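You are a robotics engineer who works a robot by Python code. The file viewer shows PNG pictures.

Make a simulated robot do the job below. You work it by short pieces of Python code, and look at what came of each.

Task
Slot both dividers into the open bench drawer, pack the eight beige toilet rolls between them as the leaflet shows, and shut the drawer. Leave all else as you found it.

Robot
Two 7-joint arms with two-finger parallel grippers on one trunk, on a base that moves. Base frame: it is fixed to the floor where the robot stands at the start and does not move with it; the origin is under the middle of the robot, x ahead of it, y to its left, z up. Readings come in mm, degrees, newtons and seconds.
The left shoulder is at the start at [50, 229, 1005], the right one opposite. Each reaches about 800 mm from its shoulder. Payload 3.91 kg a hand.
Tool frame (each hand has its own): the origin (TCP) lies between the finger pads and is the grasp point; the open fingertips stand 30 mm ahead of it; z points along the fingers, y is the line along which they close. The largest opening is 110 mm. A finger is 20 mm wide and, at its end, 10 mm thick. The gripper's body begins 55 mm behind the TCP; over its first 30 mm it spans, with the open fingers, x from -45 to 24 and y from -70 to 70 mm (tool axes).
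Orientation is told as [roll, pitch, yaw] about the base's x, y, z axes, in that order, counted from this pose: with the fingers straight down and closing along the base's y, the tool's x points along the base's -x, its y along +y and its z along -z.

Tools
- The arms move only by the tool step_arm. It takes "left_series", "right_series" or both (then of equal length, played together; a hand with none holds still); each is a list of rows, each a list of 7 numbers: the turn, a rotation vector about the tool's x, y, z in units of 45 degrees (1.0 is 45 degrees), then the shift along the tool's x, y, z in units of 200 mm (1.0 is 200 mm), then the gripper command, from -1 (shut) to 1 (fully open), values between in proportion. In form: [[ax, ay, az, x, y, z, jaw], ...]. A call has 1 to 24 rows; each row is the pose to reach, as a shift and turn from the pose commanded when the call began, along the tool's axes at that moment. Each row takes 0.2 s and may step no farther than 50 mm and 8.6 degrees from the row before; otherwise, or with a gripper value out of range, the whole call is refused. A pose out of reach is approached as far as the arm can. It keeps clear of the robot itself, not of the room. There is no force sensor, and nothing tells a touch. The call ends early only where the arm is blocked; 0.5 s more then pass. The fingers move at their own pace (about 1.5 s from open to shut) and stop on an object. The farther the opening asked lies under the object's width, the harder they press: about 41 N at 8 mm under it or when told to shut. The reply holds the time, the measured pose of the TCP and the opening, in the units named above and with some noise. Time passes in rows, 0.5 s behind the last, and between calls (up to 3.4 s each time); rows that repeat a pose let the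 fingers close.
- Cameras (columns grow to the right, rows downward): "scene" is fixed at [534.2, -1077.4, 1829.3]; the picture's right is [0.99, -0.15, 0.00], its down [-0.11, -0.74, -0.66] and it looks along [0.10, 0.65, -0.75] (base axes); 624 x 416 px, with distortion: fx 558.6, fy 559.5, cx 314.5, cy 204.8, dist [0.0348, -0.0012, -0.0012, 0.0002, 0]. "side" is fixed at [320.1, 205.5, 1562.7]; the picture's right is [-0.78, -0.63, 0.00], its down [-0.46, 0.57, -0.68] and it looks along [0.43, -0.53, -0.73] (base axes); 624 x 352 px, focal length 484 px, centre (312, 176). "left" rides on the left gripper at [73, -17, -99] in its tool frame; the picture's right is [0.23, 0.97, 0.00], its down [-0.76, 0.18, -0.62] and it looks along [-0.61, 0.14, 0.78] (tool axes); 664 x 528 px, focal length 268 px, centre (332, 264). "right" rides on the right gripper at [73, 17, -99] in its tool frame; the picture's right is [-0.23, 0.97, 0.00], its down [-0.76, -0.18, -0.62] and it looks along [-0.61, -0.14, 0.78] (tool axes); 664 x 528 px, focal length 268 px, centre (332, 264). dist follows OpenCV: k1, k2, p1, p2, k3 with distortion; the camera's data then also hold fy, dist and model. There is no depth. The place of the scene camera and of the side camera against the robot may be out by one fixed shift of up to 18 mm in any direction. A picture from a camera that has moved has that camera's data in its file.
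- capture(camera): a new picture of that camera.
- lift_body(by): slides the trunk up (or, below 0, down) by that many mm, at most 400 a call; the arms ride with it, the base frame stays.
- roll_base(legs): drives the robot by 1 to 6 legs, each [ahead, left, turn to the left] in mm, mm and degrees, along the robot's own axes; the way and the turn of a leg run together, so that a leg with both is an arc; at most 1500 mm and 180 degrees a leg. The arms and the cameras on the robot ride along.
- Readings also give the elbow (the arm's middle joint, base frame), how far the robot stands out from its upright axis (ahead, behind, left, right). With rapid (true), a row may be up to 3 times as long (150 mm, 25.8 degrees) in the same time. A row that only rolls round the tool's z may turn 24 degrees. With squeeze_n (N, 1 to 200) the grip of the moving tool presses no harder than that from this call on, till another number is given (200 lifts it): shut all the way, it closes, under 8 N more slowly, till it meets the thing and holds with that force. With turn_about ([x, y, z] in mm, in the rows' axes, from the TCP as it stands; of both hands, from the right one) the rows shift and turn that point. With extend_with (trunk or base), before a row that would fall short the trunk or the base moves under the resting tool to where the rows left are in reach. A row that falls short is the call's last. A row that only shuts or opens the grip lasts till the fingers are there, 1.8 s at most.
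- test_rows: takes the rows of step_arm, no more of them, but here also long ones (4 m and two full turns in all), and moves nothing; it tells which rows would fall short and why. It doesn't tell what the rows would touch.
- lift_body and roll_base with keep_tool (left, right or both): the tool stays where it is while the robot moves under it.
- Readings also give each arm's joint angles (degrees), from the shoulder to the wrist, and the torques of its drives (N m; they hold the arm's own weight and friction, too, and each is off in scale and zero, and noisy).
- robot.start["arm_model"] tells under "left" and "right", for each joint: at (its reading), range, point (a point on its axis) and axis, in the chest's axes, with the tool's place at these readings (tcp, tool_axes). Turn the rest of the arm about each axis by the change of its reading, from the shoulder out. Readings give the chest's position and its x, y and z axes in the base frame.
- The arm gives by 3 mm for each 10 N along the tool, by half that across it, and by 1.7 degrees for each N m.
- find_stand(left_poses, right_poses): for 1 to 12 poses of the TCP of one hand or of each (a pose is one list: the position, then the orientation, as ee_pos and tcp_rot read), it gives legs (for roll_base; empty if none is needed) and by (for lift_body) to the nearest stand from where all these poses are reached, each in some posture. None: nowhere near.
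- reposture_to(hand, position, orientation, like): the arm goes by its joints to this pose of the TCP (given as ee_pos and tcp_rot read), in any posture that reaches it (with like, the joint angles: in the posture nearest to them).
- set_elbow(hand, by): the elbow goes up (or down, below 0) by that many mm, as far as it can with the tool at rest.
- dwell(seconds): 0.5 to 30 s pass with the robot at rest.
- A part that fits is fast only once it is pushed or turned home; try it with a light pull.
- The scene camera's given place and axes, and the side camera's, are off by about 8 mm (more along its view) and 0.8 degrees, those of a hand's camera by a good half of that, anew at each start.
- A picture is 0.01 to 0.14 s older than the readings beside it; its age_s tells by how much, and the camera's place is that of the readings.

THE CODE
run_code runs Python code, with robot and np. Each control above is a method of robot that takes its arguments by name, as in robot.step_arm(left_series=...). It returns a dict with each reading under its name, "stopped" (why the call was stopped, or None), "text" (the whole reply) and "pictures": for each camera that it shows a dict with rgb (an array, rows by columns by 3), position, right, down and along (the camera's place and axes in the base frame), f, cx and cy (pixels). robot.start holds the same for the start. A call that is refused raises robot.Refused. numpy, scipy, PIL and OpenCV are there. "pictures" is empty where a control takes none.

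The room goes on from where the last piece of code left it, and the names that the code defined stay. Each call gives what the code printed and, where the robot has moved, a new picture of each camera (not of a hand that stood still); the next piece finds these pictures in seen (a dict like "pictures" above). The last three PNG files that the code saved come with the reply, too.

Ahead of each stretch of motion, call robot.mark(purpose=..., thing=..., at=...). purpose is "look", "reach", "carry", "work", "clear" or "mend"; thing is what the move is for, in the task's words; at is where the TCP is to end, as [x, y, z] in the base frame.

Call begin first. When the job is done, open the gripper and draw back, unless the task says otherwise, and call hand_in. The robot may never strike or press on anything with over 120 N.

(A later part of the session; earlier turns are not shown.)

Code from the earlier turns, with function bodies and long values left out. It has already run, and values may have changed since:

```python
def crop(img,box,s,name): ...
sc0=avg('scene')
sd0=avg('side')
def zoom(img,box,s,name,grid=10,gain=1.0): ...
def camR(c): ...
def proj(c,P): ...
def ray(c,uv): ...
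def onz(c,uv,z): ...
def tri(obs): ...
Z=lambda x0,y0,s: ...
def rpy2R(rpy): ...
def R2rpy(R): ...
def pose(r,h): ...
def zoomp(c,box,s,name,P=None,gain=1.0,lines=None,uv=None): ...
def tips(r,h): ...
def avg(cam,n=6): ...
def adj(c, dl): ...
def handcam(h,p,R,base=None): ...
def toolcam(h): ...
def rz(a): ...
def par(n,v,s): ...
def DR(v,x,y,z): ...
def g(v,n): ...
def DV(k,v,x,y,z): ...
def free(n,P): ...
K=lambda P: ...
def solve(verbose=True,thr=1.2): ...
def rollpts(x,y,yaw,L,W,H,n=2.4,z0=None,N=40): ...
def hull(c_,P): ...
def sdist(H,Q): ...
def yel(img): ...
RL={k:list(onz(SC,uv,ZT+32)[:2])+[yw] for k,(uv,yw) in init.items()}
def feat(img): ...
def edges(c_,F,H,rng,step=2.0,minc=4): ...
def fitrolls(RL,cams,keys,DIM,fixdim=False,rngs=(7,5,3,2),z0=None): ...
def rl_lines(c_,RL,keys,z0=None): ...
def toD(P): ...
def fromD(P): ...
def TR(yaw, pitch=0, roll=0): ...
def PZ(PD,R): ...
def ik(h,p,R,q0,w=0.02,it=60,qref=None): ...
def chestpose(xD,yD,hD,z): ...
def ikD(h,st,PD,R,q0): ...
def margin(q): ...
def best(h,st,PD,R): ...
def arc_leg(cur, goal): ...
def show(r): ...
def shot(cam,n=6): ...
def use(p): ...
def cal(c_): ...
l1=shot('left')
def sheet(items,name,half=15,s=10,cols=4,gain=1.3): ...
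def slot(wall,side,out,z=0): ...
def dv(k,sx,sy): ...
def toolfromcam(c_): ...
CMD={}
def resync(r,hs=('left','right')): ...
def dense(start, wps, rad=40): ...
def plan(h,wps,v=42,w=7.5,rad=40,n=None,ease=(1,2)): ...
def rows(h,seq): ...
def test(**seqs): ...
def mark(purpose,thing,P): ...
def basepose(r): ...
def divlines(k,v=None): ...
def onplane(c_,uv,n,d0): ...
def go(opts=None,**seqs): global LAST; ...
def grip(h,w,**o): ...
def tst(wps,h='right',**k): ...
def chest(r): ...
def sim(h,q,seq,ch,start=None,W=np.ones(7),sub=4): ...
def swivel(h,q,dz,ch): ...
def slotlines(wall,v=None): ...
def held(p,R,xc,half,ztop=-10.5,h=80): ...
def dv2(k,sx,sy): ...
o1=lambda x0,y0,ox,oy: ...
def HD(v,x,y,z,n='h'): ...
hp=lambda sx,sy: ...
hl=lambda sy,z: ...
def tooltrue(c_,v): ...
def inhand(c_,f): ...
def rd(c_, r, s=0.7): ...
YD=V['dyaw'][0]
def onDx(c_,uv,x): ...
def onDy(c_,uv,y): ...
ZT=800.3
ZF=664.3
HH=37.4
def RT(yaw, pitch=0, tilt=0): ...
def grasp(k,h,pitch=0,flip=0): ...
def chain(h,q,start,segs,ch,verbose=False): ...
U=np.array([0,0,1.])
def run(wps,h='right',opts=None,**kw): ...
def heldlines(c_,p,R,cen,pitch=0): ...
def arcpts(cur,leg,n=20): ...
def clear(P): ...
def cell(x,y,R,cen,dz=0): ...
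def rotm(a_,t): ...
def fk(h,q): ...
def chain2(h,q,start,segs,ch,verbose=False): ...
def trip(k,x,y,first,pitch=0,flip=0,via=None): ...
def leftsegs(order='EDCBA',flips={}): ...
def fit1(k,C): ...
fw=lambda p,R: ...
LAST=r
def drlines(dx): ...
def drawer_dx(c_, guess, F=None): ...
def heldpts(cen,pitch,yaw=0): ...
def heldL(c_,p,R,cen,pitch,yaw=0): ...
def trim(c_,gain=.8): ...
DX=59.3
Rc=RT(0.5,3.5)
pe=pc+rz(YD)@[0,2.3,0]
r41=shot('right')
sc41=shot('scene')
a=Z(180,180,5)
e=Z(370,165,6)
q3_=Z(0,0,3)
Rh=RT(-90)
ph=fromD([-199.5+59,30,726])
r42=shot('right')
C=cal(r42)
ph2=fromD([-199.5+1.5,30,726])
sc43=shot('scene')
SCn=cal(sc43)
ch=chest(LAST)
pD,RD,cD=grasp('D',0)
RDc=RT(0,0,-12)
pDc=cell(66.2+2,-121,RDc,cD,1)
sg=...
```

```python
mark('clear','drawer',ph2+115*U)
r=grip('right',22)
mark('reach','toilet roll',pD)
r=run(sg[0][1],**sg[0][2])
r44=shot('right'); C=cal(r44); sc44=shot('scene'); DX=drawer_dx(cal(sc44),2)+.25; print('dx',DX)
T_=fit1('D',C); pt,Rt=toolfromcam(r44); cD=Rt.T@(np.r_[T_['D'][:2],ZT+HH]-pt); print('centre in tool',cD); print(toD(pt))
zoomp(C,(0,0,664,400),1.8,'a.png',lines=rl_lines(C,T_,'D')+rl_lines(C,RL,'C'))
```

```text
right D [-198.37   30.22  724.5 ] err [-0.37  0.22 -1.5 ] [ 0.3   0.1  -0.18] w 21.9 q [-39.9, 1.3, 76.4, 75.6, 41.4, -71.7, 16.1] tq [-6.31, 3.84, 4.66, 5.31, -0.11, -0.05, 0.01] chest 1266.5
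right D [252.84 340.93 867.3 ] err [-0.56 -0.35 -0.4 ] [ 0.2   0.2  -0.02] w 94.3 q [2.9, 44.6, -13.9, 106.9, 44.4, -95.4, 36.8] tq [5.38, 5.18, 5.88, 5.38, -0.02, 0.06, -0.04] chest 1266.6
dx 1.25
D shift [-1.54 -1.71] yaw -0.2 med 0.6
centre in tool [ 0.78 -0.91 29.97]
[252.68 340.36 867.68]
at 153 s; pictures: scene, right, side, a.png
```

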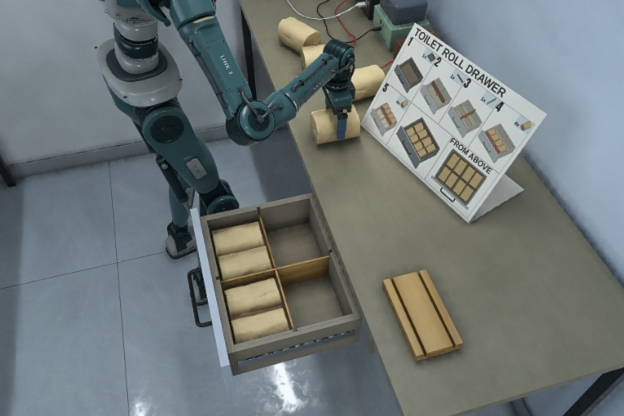

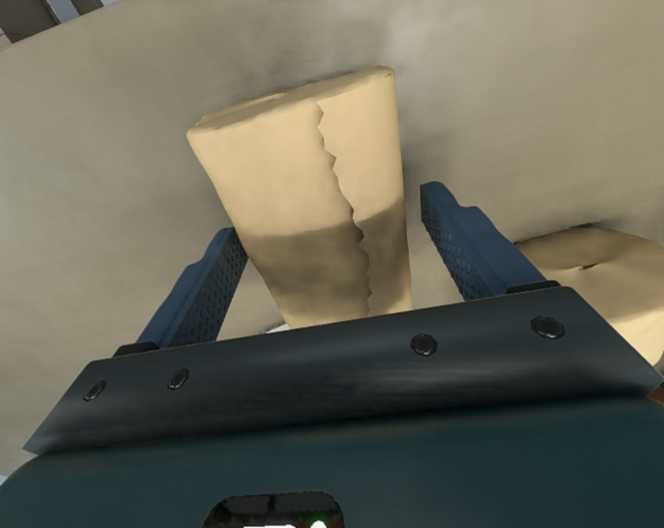

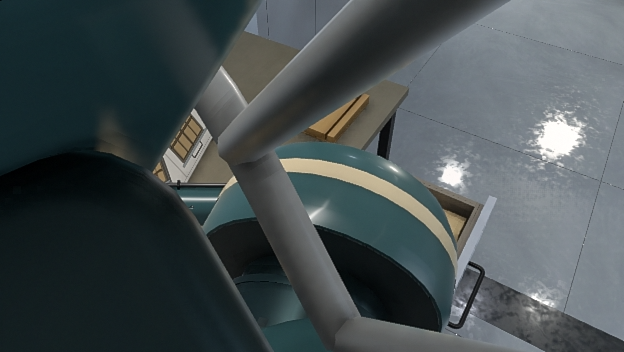

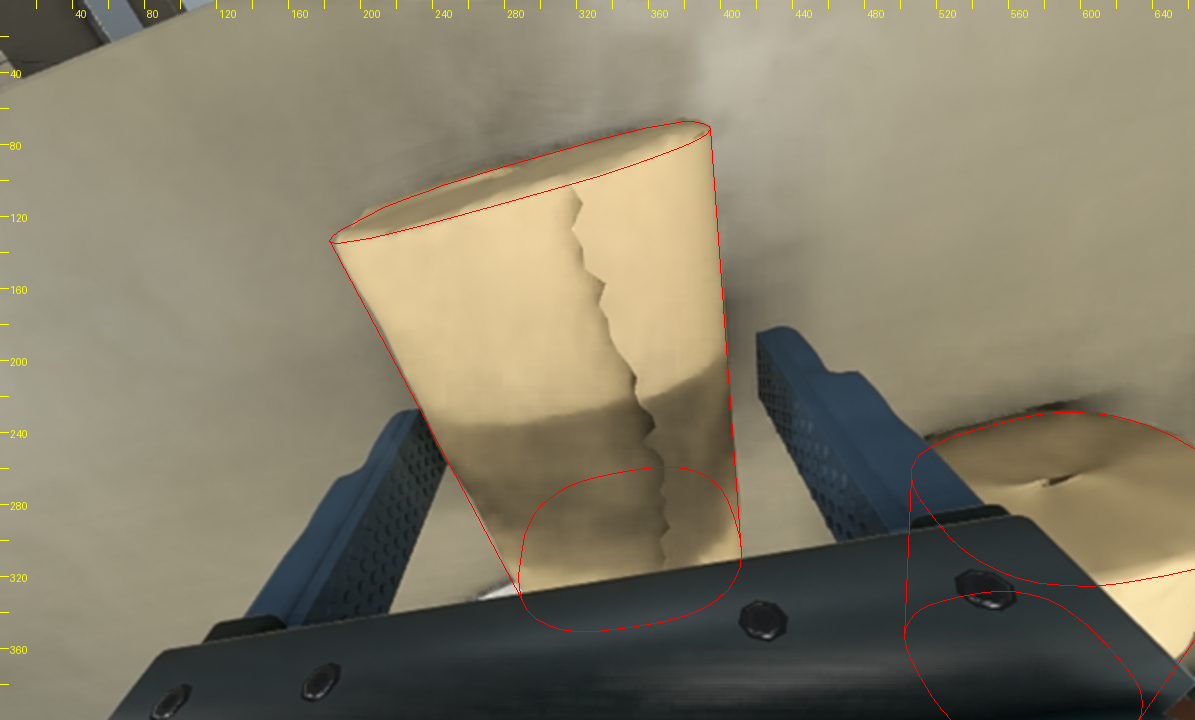

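```python
r=grip('right',61,squeeze_n=8)
cD=np.array([1.0,0,31]); pDc=cell(66.2+DX,-121,RDc,cD,1)
mark('carry','toilet roll',pDc)
r=run([(pD+38*U,RD,61),(fromD([215,110,905]),RT(0,0,-4),61),(pDc+165*U,RDc,61),(pDc+112*U,RDc,61)],v=40,rad=[20,120,30],ease=(2,3))
r45=shot('right'); sc45=shot('scene'); C=cal(r45); SCn=cal(sc45); pt,Rt=toolfromcam(r45); trim(r45)
zoomp(C,(0,0,664,400),1.8,'a.png',lines=heldL(C,pt,Rt,cD,0)+drlines(DX))
zoomp(SCn,(240,200,400,360),6,'b.png',lines=heldL(SCn,pt,Rt,cD,0),gain=1.2)
```

```text
right D [252.59 340.56 867.2 ] err [-0.81 -0.72 -0.5 ] [ 0.1   0.2  -0.02] w 61.2 q [2.8, 44.6, -13.9, 107.0, 44.3, -95.4, 36.9] tq [5.89, 5.34, 5.34, 5.45, 0.03, 0.05, -0.02] chest 1266.6
right D [  68.47 -114.99  844.  ] err [ 0.02 -0.44 -1.02] [ 0.3  -0.   -0.19] w 60.1 q [-42.0, 45.3, 50.8, 67.2, 51.1, -70.4, -35.9] tq [-1.94, 8.77, 6.76, 4.03, -0.19, 0.03, -0.01] chest 1267.0
mean err [-0.46  0.48 -0.62]
at 161 s; pictures: scene, right, side, a.png, b.png
```

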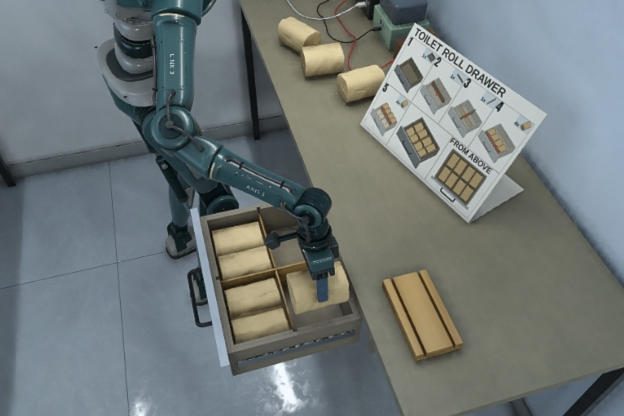

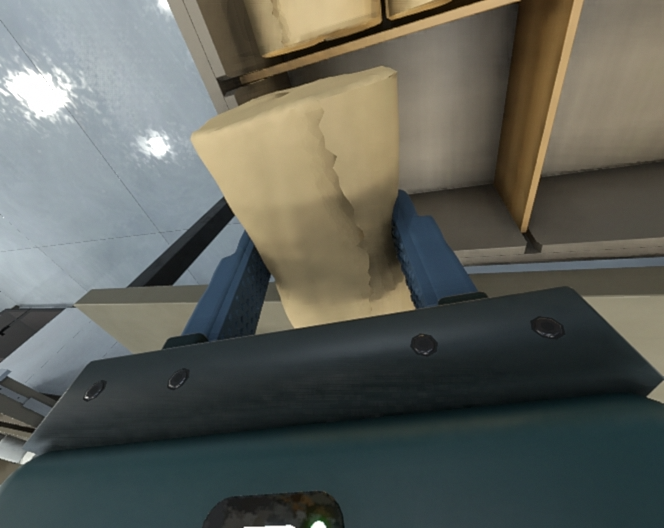

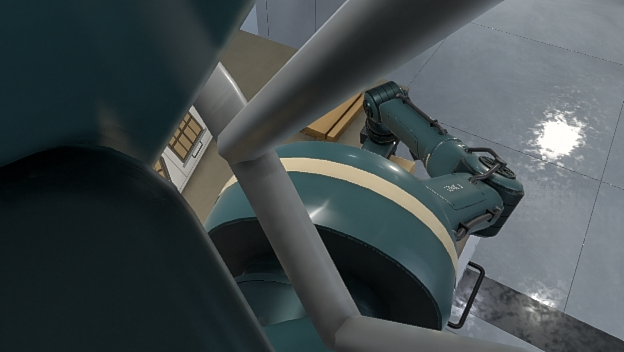

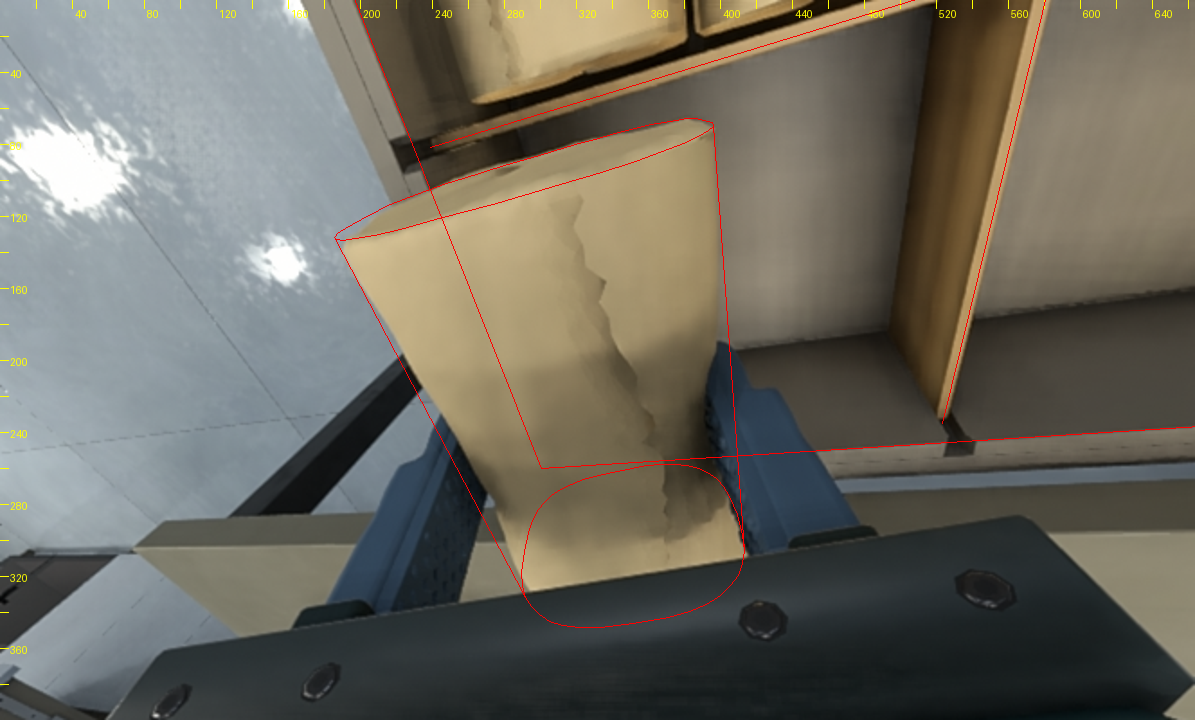

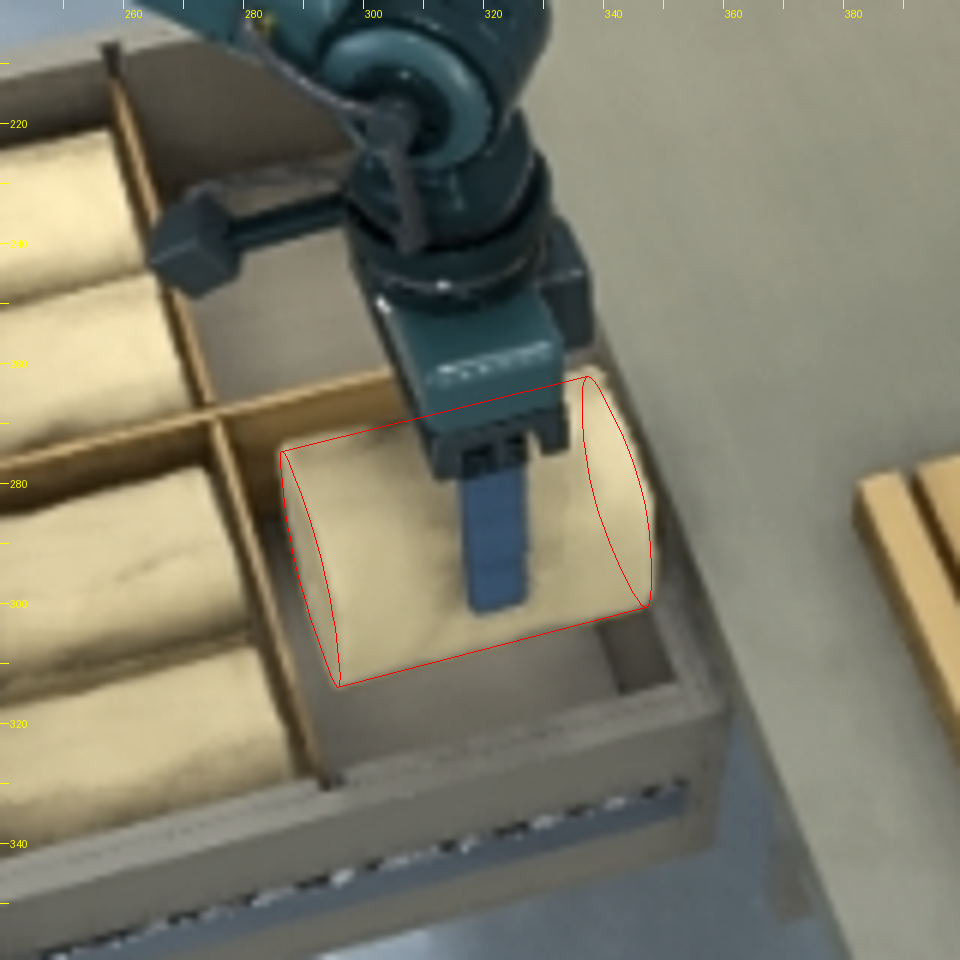

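```python
r=run([(pDc,RDc,61)],v=28,ease=(1,3))
mark('clear','toilet roll',pDc-95*RDc[:,2])
r=grip('right',78)
r=run([(pDc-95*RDc[:,2],RDc,78)],v=30,ease=(2,1))
r46=shot('right'); C=cal(r46); trim(r46)
IN={'D':np.r_[fromD([66.2+DX,-130,0])[:2],YD]}
zoomp(C,(0,0,664,400),1.8,'a.png',lines=rl_lines(C,IN,'D',z0=ZF)+drlines(DX))
pC,RC,cC=grasp('C',19.5); RCc=RT(0,2); pCc=cell(66.2+DX,-47,RCc,cC,1)
sg=[('toC',[(fromD([150,-20,905]),RT(0,0,-5),88),(fromD([250,200,925]),RT(2),94),(fromD([275,460,928]),RT(5),94),(np.r_[pC[:2],928],RC,94),(pC,RC,94)],dict(rad=[60,120,80,25],ease=(1,3))),
('C put',[(pC+38*U,RC,55),(fromD([262,470,925]),RT(5),55),(fromD([225,130,925]),RT(2,1),55),(pCc+165*U,RCc,55),(pCc+108*U,RCc,55)],dict(rad=[20,70,120,30],ease=(2,3)))]
chain2('right',LAST['right_joint angles'],CMD['right'],sg,chest(LAST),True)
```

```text
right D [  68.57 -114.2   733.1 ] err [0.12 0.36 0.08] [ 0.1  -0.   -0.09] w 60.9 q [-21.6, 45.1, 35.4, 39.5, 48.0, -54.0, -45.8] tq [-0.34, 9.94, 3.7, 2.82, -0.07, 0.08, -0.07] chest 1267.1
right D [  68.46 -114.28  733.  ] err [ 0.01  0.27 -0.02] [ 0.1   0.1  -0.09] w 78.0 q [-21.6, 45.1, 35.4, 39.4, 48.0, -54.0, -45.8] tq [-0.12, 10.17, 3.74, 3.24, -0.17, 0.08, -0.01] chest 1267.0
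right D [ 67.68 -94.03 826.1 ] err [-0.77  0.78  0.15] [ 0.1   0.1  -0.09] w 78.0 q [-41.6, 43.1, 47.8, 70.1, 49.1, -68.9, -32.5] tq [-1.19, 8.28, 6.01, 3.1, -0.11, 0.11, -0.07] chest 1267.0
mean err [-0.56  0.06  0.24]
toC 21 err 0.0 mg [ 24.  44.  98.  33. 110.   4. 134.] end [  37.   21.  -30.   75.   34. -100.   29.] elb zmin 1023 [ 130.  325. 1044.] step 11.0
C put 21 err 0.0 mg [ 14.  44.  86.  29. 100.   4. 132.] end [-48.  41.  54.  79.  62. -79. -33.] elb zmin 1020 [-178.  128. 1108.] step 11.0
at 165 s; pictures: scene, right, side, a.png
```

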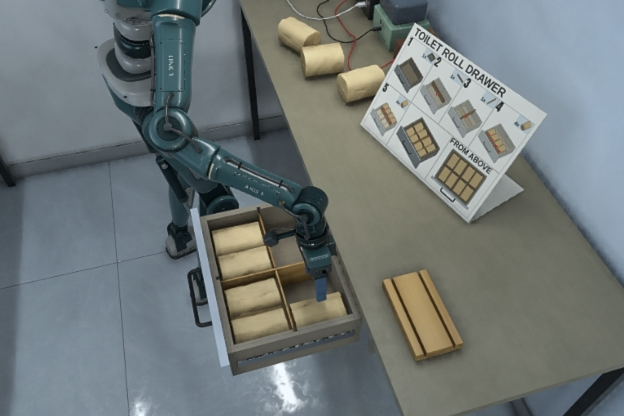

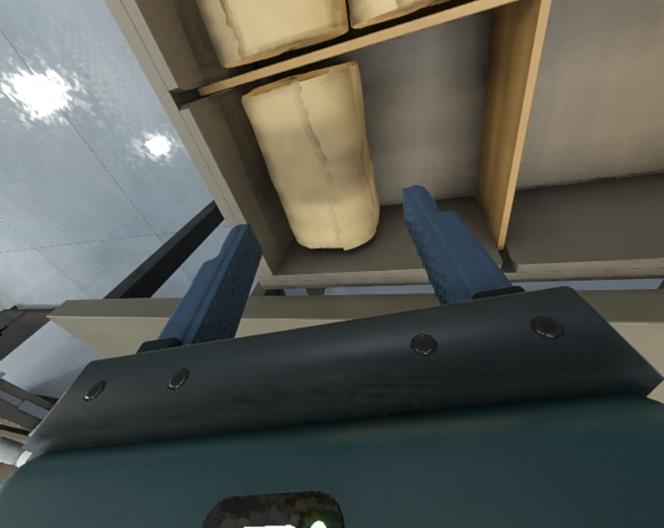

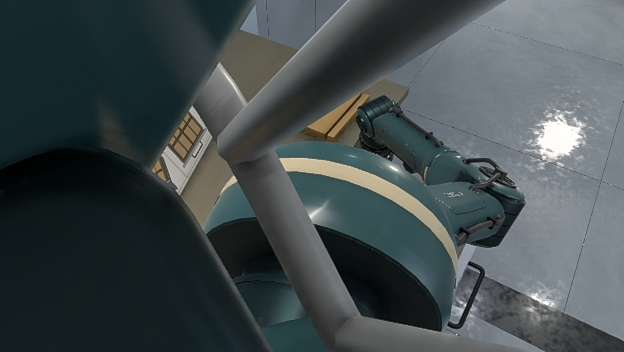

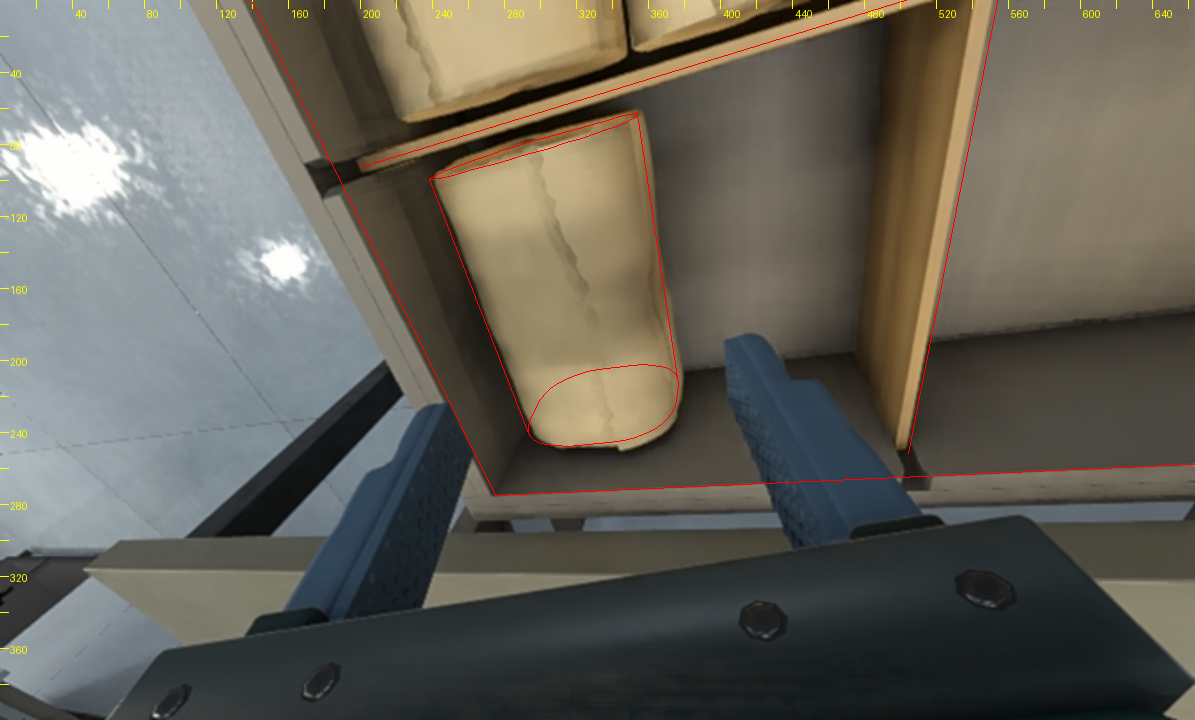

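```python
print('divider top',[toD(onz(C,np.array(u)/1.8,744.5)) for u in((984,20),(935,280),(902,448))])
mark('reach','toilet roll',pC)
r=run(sg[0][1],**sg[0][2])
r47=shot('right'); C=cal(r47)
T_=fit1('C',C); pt,Rt=toolfromcam(r47); cC=Rt.T@(np.r_[T_['C'][:2],ZT+HH]-pt); print('centre in tool',cC); print(toD(pt))
zoomp(C,(0,0,664,400),1.8,'a.png',lines=rl_lines(C,T_,'C')+rl_lines(C,RL,'B'))
```

```text
divider top [array([  9.01,  -1.95, 744.5 ]), array([ 68.61,  -1.97, 744.5 ]), array([133.13,  -2.45, 744.5 ])]
right D [381.16 488.94 887.9 ] err [ 1.62 -0.19  0.7 ] [ 0.18  0.22 -0.36] w 93.7 q [41.1, 25.7, -39.7, 74.3, 42.7, -95.8, 34.4] tq [10.88, 2.09, 5.22, 5.78, -0.07, 0.07, 0.01] chest 1266.8
C shift [-1.12 -2.02] yaw -0.2 med 1.7
centre in tool [ 2.42 -1.32 51.42]
[380.72 488.46 889.13]
at 170 s; pictures: scene, right, side, a.png
```

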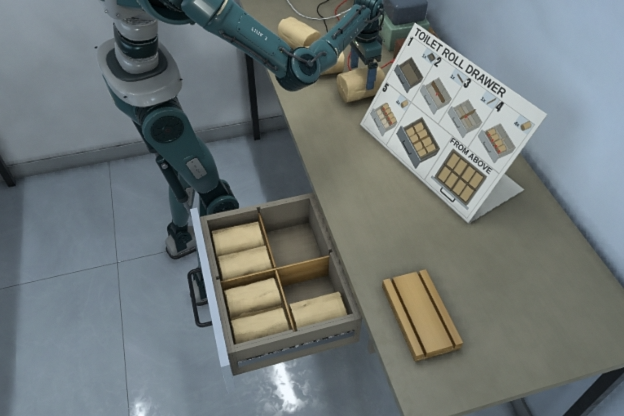

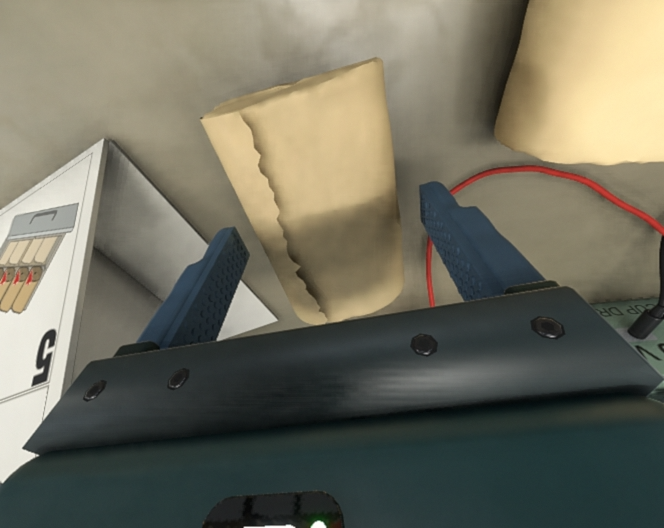

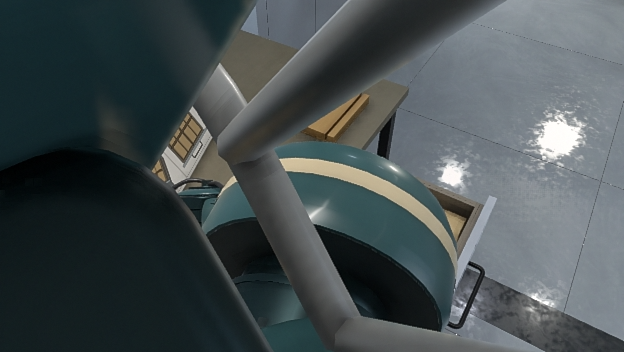

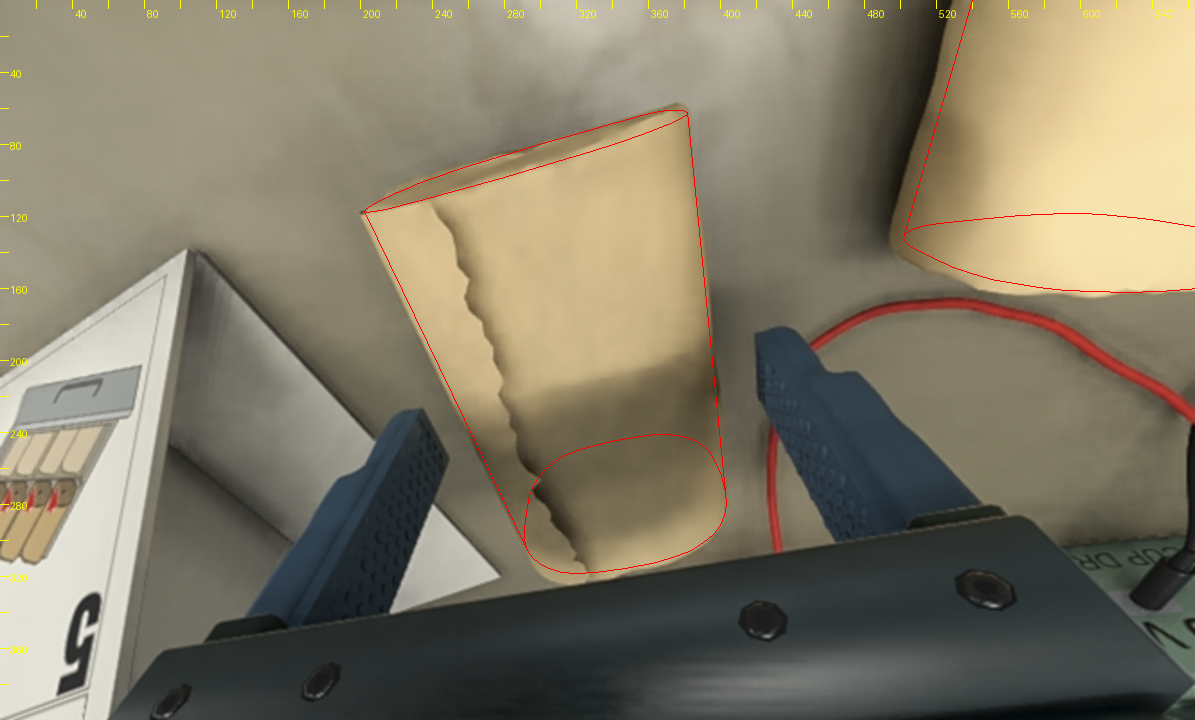

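```python
pC2=pC+rz(YD)@[-1.5,-1,-2.3]
mark('reach','toilet roll',pC2)
r=go(opts=dict(squeeze_n=8),right=[(pC2,RC,94),(pC2,RC,55)])
assert r['right_grip_width']<62
cC=np.array([1.5,0,49.5]); RCc=RT(0,1.5); pCc=cell(66.2+DX,-48,RCc,cC,1)
mark('carry','toilet roll',pCc)
r=run([(pC+38*U,RC,55),(fromD([262,470,925]),RT(5),55),(fromD([225,130,925]),RT(2,1),55),(pCc+165*U,RCc,55),(pCc+108*U,RCc,55)],v=38,rad=[20,70,120,30],ease=(2,3))
r48=shot('right'); sc48=shot('scene'); C=cal(r48); SCn=cal(sc48); pt,Rt=toolfromcam(r48); trim(r48)
zoomp(C,(0,0,664,400),1.8,'a.png',lines=heldL(C,pt,Rt,cC,1.5)+drlines(DX))
zoomp(SCn,(240,180,400,340),6,'b.png',lines=heldL(SCn,pt,Rt,cC,1.5),gain=1.2)
```

```text
right D [380.17 487.45 885.3 ] err [ 2.13 -0.68  0.4 ] [ 0.29  0.13 -0.36] w 54.2 q [40.5, 26.0, -39.7, 74.7, 42.6, -95.4, 34.5] tq [11.06, 1.64, 5.08, 5.36, 0.01, 0.04, -0.03] chest 1266.8
right D [ 69.95 -48.05 858.9 ] err [ 2.3  -0.05 -1.32] [ 0.3   0.1  -0.08] w 55.4 q [28.4, 102.8, -103.3, 78.4, 147.6, -26.9, -49.3] tq [0.3, 10.38, 2.31, -3.88, 0.0, 0.05, -0.01] chest 1266.3
mean err [ 1.53  0.43 -1.18]
at 179 s; pictures: scene, right, side, a.png, b.png
```

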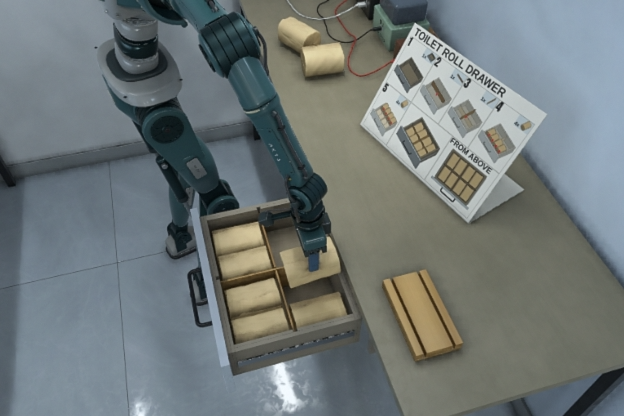

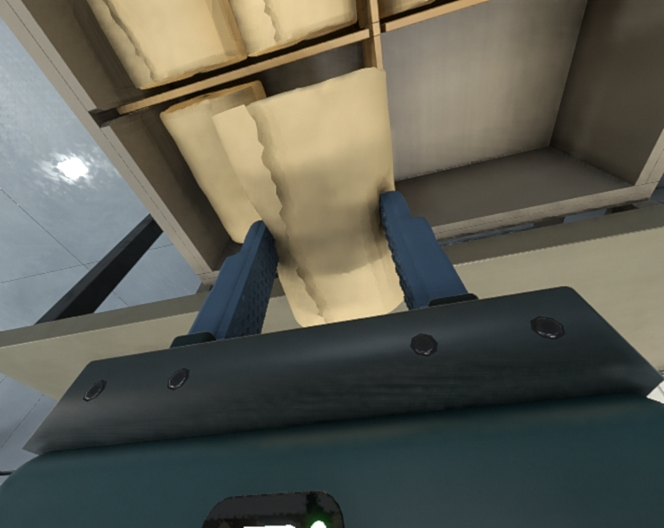

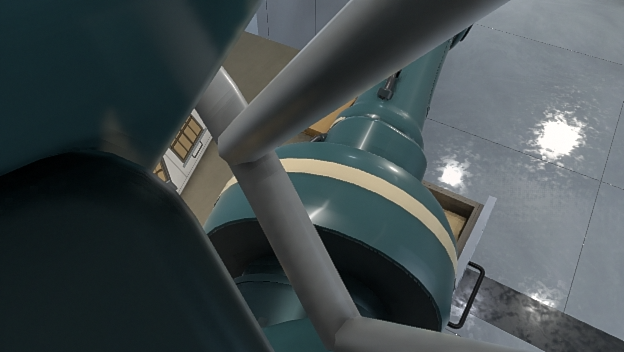

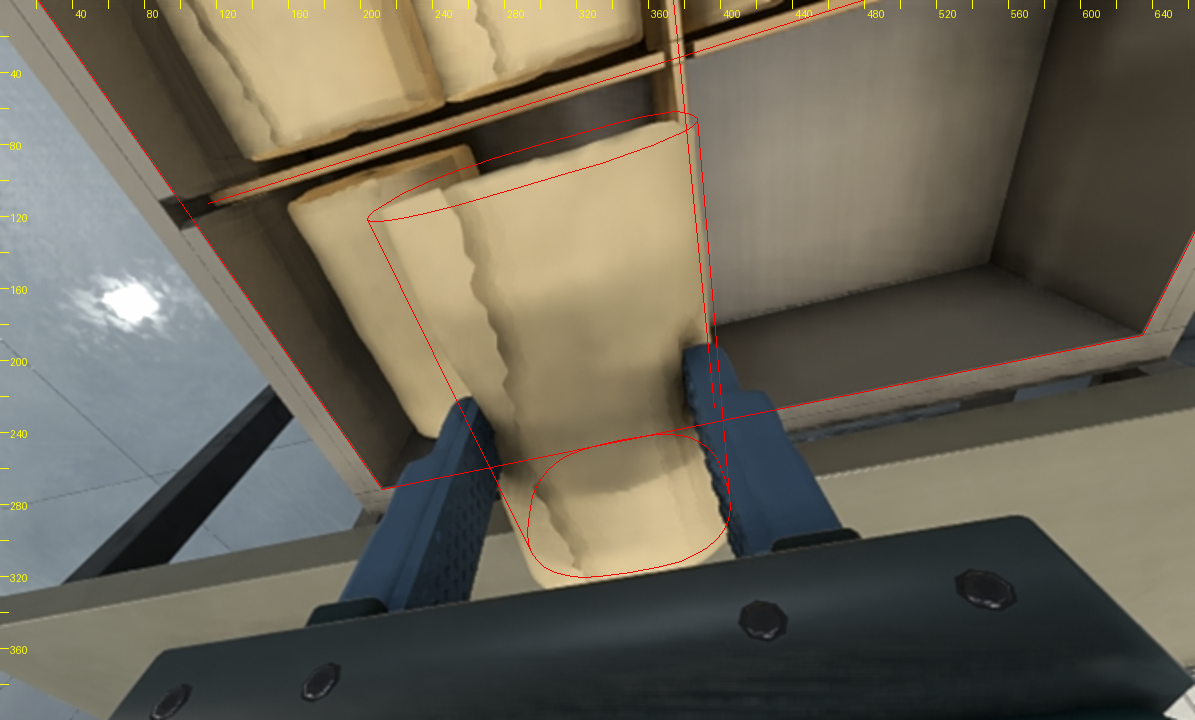

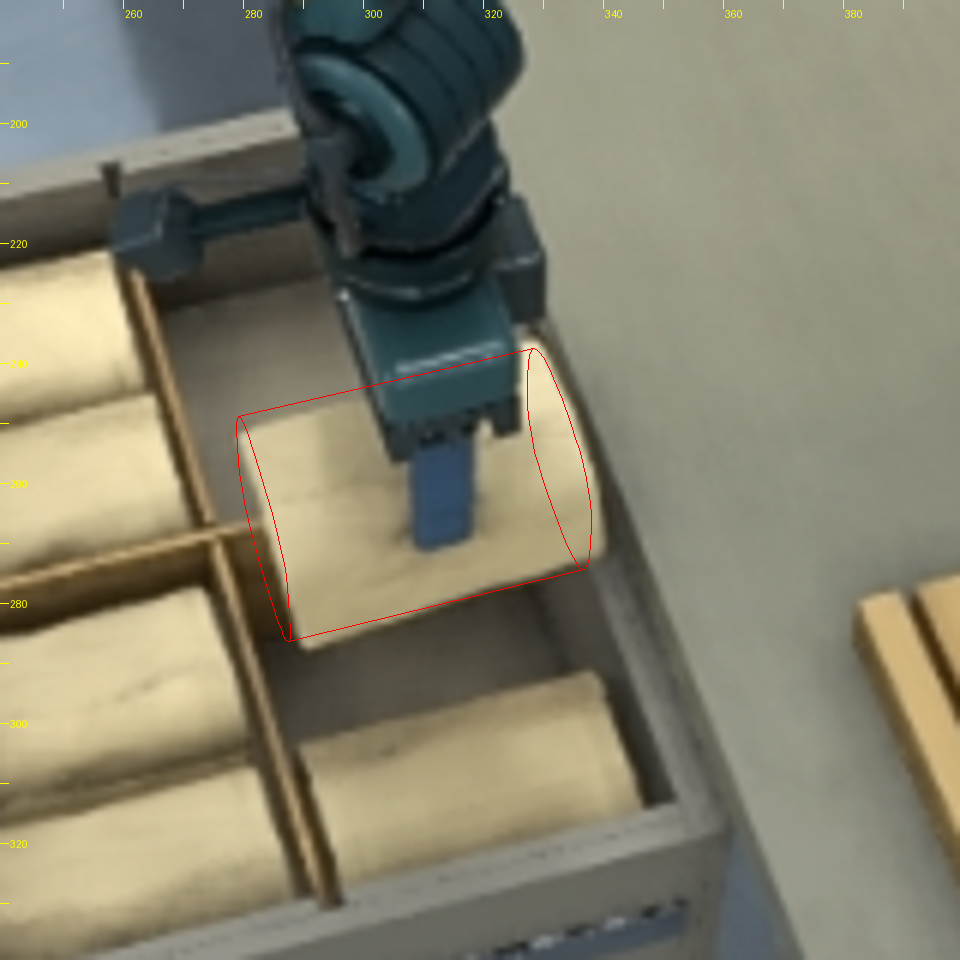

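```python
cC=np.array([-1.8,0,50.5]); PC=-5.5
zoomp(C,(150,0,500,350),3,'a.png',lines=heldL(C,pt,Rt,cC,PC))
zoomp(SCn,(265,220,355,300),10,'b.png',lines=heldL(SCn,pt,Rt,cC,PC),gain=1.2)
RCc=RT(0,PC); pCc=cell(66.2+DX,-48,RCc,cC,1); pe=pCc+rz(YD)@[0,-2.5,0]
wp=[(pCc+102*U,RCc,55),(pCc+12*U,RCc,55),(pe,RCc,55)]
print(tst(wp,v=26,w=3.5,rad=0,ease=(0,3)))
chain2('right',LAST['right_joint angles'],CMD['right'],[('down',wp,dict(v=26,w=3.5,rad=0))],chest(LAST),True)
```

```text
(8, 'every row is in reach')
down 8 err 0.0 mg [ 85.  45.  46.  52.  10.  82. 121.] end [  19.   81. -101.   54.  154.  -31.  -51.] elb zmin 1199 [  13.   87. 1199.] step 5.0
at 179 s; pictures: scene, side, a.png, b.png
```

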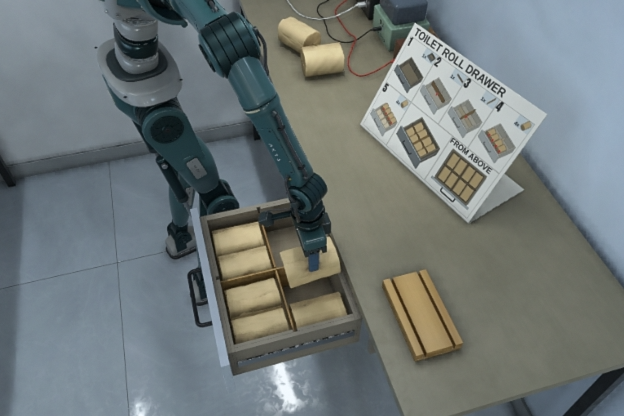

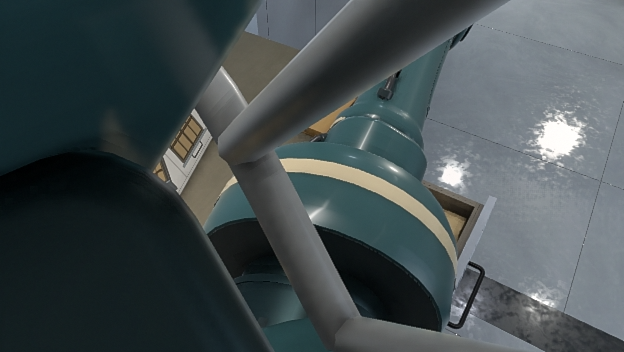

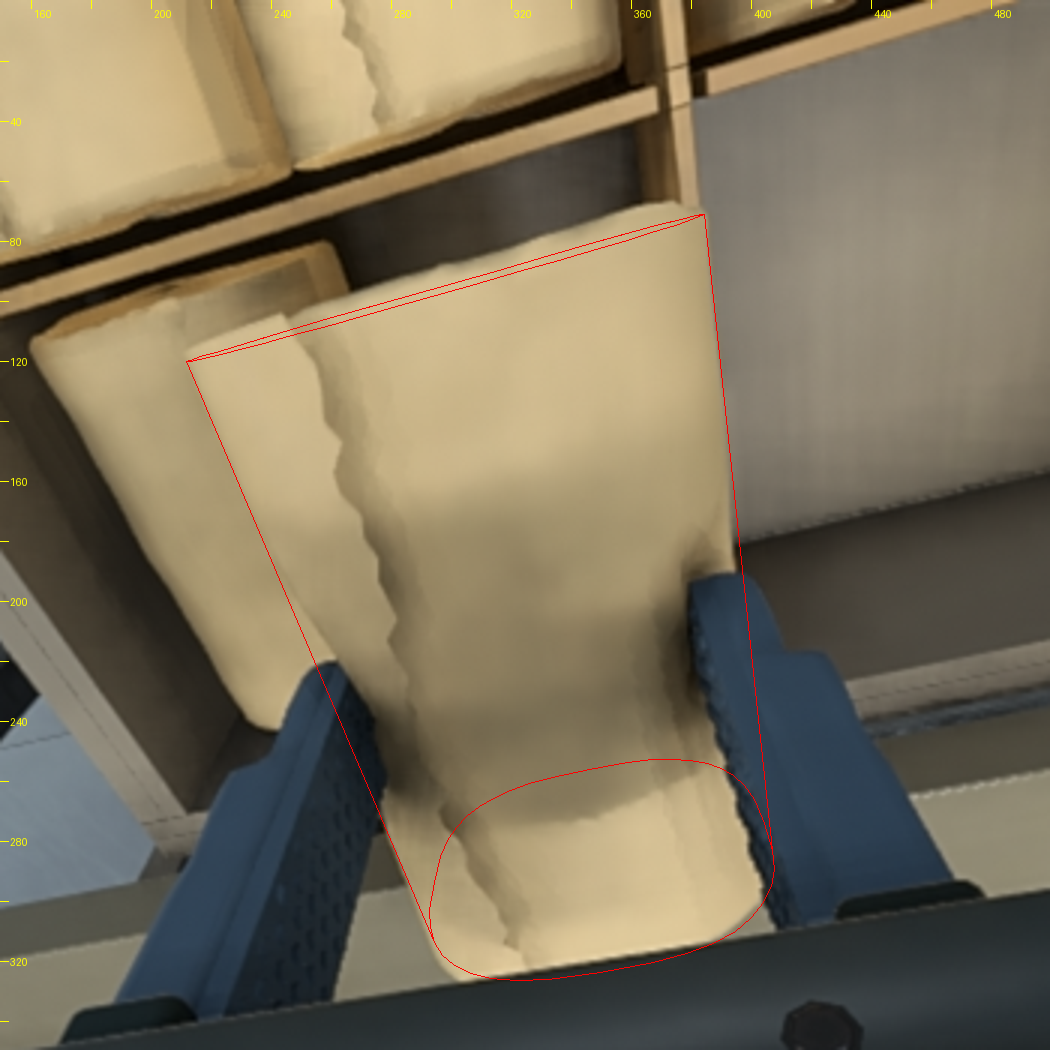

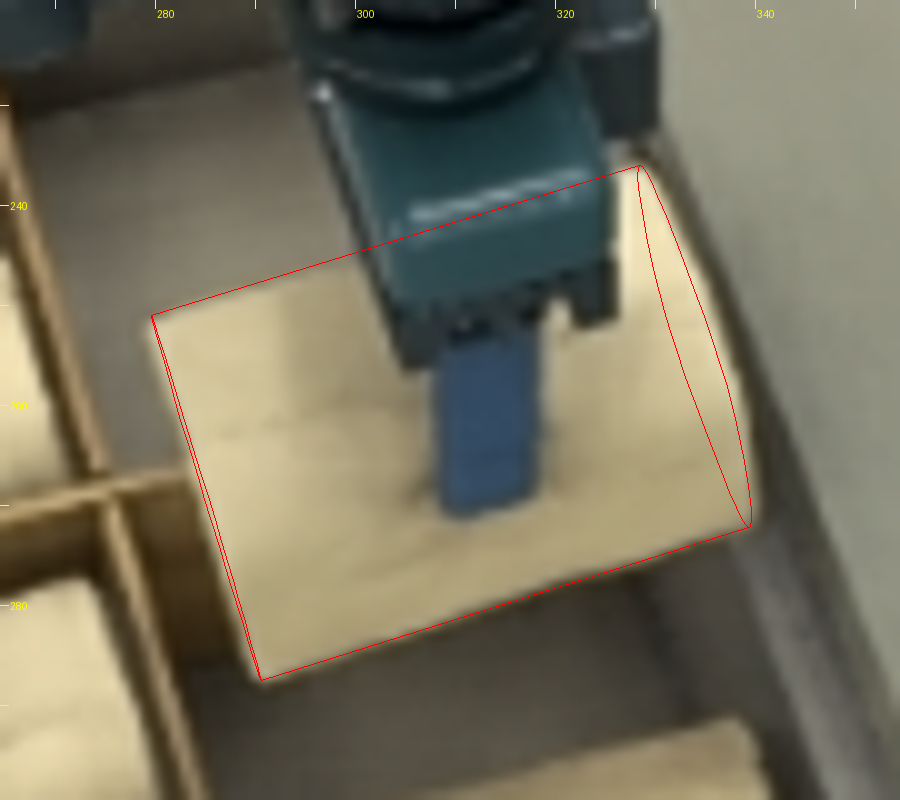

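```python
r=run(wp,v=26,w=3.5,rad=0,ease=(0,3))
r49=shot('right',3); C=cal(r49)
print('cam',toD(toolfromcam(r49)[0]))
zoomp(C,(0,0,664,400),1.8,'a.png',lines=drlines(DX),gain=1.2)
```

```text
right D [ 69.9  -51.67 753.9 ] err [-0.6  -1.17  0.76] [ 0.1   0.2  -0.09] w 55.4 q [17.6, 80.7, -99.5, 54.2, 153.2, -31.3, -50.5] tq [1.32, 11.41, 0.82, -5.09, -0.04, -0.07, -0.06] chest 1266.3
cam [ 69.8  -51.86 753.77]
at 181 s; pictures: scene, right, side, a.png
```

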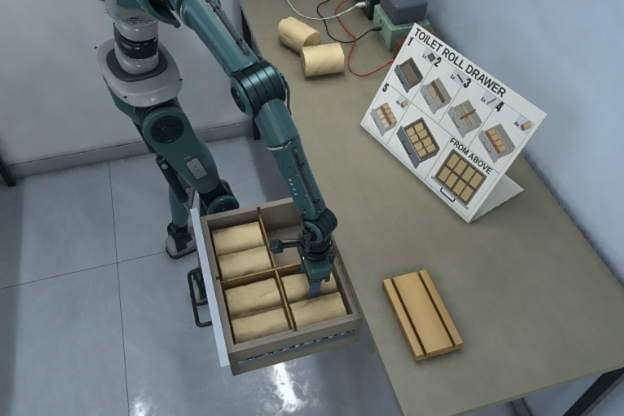

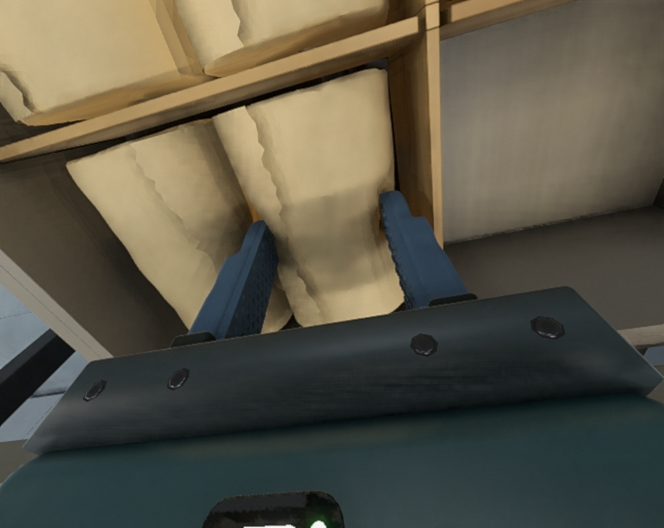

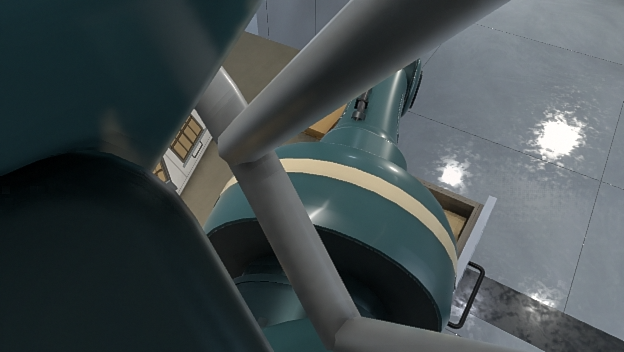

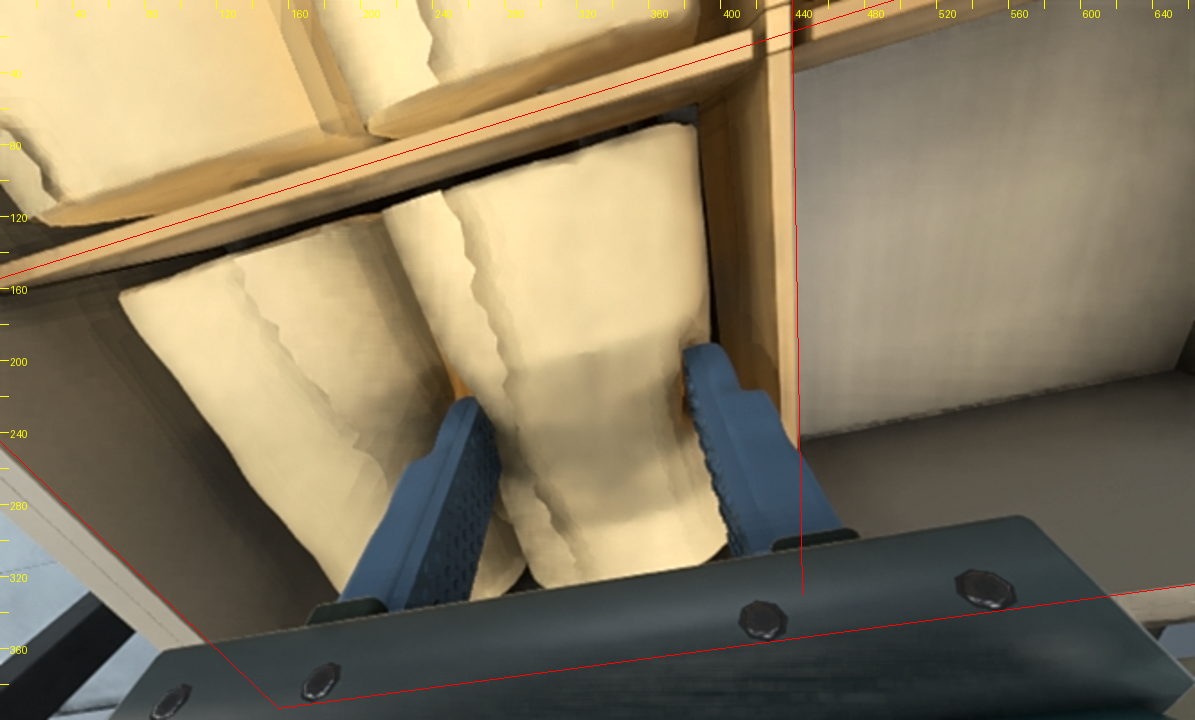

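```python
mark('clear','toilet roll',pe+70*U)
r=grip('right',70)
r=run([(pe+70*U,RCc,70)],v=24,ease=(2,1))
r50=shot('right'); C=cal(r50); trim(r50)
zoomp(C,(0,0,664,400),1.8,'a.png',lines=drlines(DX),gain=1.2)
pB,RB,cB=grasp('B',0); RBc=RT(0,0,12); pBc=cell(66.2+DX,121,RBc,cB,1)
pA,RA,cA=grasp('A',18.5); RAc=RT(0); pAc=cell(66.2+DX,47,RAc,cA,1)
sg=[('toB',[(fromD([140,10,905]),RT(0,-2),85),(fromD([255,220,925]),RT(0),94),(fromD([270,450,928]),RT(-2),94),(np.r_[pB[:2],925],RB,94),(pB,RB,94)],dict(rad=[60,120,80,25],ease=(1,3))),
('B put',[(pB+38*U,RB,61),(fromD([262,400,905]),RT(-2),61),(fromD([225,170,905]),RT(0,0,6),61),(pBc+165*U,RBc,61),(pBc+112*U,RBc,61)],dict(rad=[20,100,110,30],ease=(2,3))),
('B down',[(pBc,RBc,61)],{}),('B out',[(pBc-95*RBc[:,2],RBc,78)],{}),
('toA',[(fromD([150,130,905]),RT(-5,0,6),88),(fromD([255,330,925]),RT(-20),94),(fromD([270,600,928]),RT(-48),94),(np.r_[pA[:2],928],RA,94),(pA,RA,94)],dict(rad=[60,120,80,25],ease=(1,3))),
('A put',[(pA+38*U,RA,55),(fromD([262,420,925]),RT(-30),55),(fromD([225,170,925]),RT(-8),55),(pAc+165*U,RAc,55),(pAc+108*U,RAc,55)],dict(rad=[20,100,120,30],ease=(2,3))),('A down',[(pAc,RAc,55)],{})]
chain2('right',LAST['right_joint angles'],CMD['right'],sg,chest(LAST),True)
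```

```text
right D [ 69.97 -51.88 754.1 ] err [-0.53 -1.38  0.96] [ 0.    0.2  -0.09] w 69.6 q [17.5, 80.7, -99.5, 54.1, 153.2, -31.3, -50.5] tq [1.77, 11.61, 0.69, -4.05, -0.17, 0.02, 0.05] chest 1266.3
right D [ 69.92 -50.67 823.1 ] err [-0.57 -0.17 -0.04] [ 0.    0.2  -0.09] w 69.6 q [21.0, 94.4, -97.1, 69.4, 141.5, -32.2, -41.8] tq [1.47, 10.64, 1.5, -4.2, 0.02, -0.12, -0.08] chest 1266.3
mean err [-0.28 -0.41  1.12]
toB 22 err 0.0 mg [ 84.  39.  53.  32.  28.  16. 102.] end [ 47.  16. -62.  76.  47. -91.  67.] elb zmin 1067 [ 160.  367. 1067.] step 10.0
B put 19 err 0.0 mg [ 74.  35.  55.  32.  33.  19. 103.] end [ 18. 104. -92. 103. 131. -18. -26.] elb zmin 1071 [ -21.   75. 1317.] step 15.0
B down 5 err 0.0 mg [ 84.  46.  49.  43.  14.  98. 128.] end [ 18.  83. -98.  83. 150. -14. -44.] elb zmin 1213 [  10.   83. 1213.] step 6.0
B out 4 err 0.0 mg [ 86.  47.  48.  47.  17.  95. 131.] end [ 22. 100. -97.  97. 139. -20. -35.] elb zmin 1231 [ -19.   73. 1298.] step 7.0
toA 22 err 0.0 mg [70. 13. 57. 28. 33.  8. 45.] end [ 48. -10. -54.  56.  32. -94. 125.] elb zmin 1043 [ 129.  503. 1073.] step 18.0
A put 24 err 0.0 mg [61. 13. 62. 29. 46.  8. 45.] end [  8. 107. -85. 101. 116. -15. -11.] elb zmin 1042 [ -13.   81. 1337.] step 13.0
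A down 5 err 0.0 mg [ 71.  43.  63.  46.  49. 101. 162.] end [  5.  87. -84.  83. 114. -12. -10.] elb zmin 1233 [   1.   78. 1233.] step 6.0
at 183 s; pictures: scene, right, side, a.png
```

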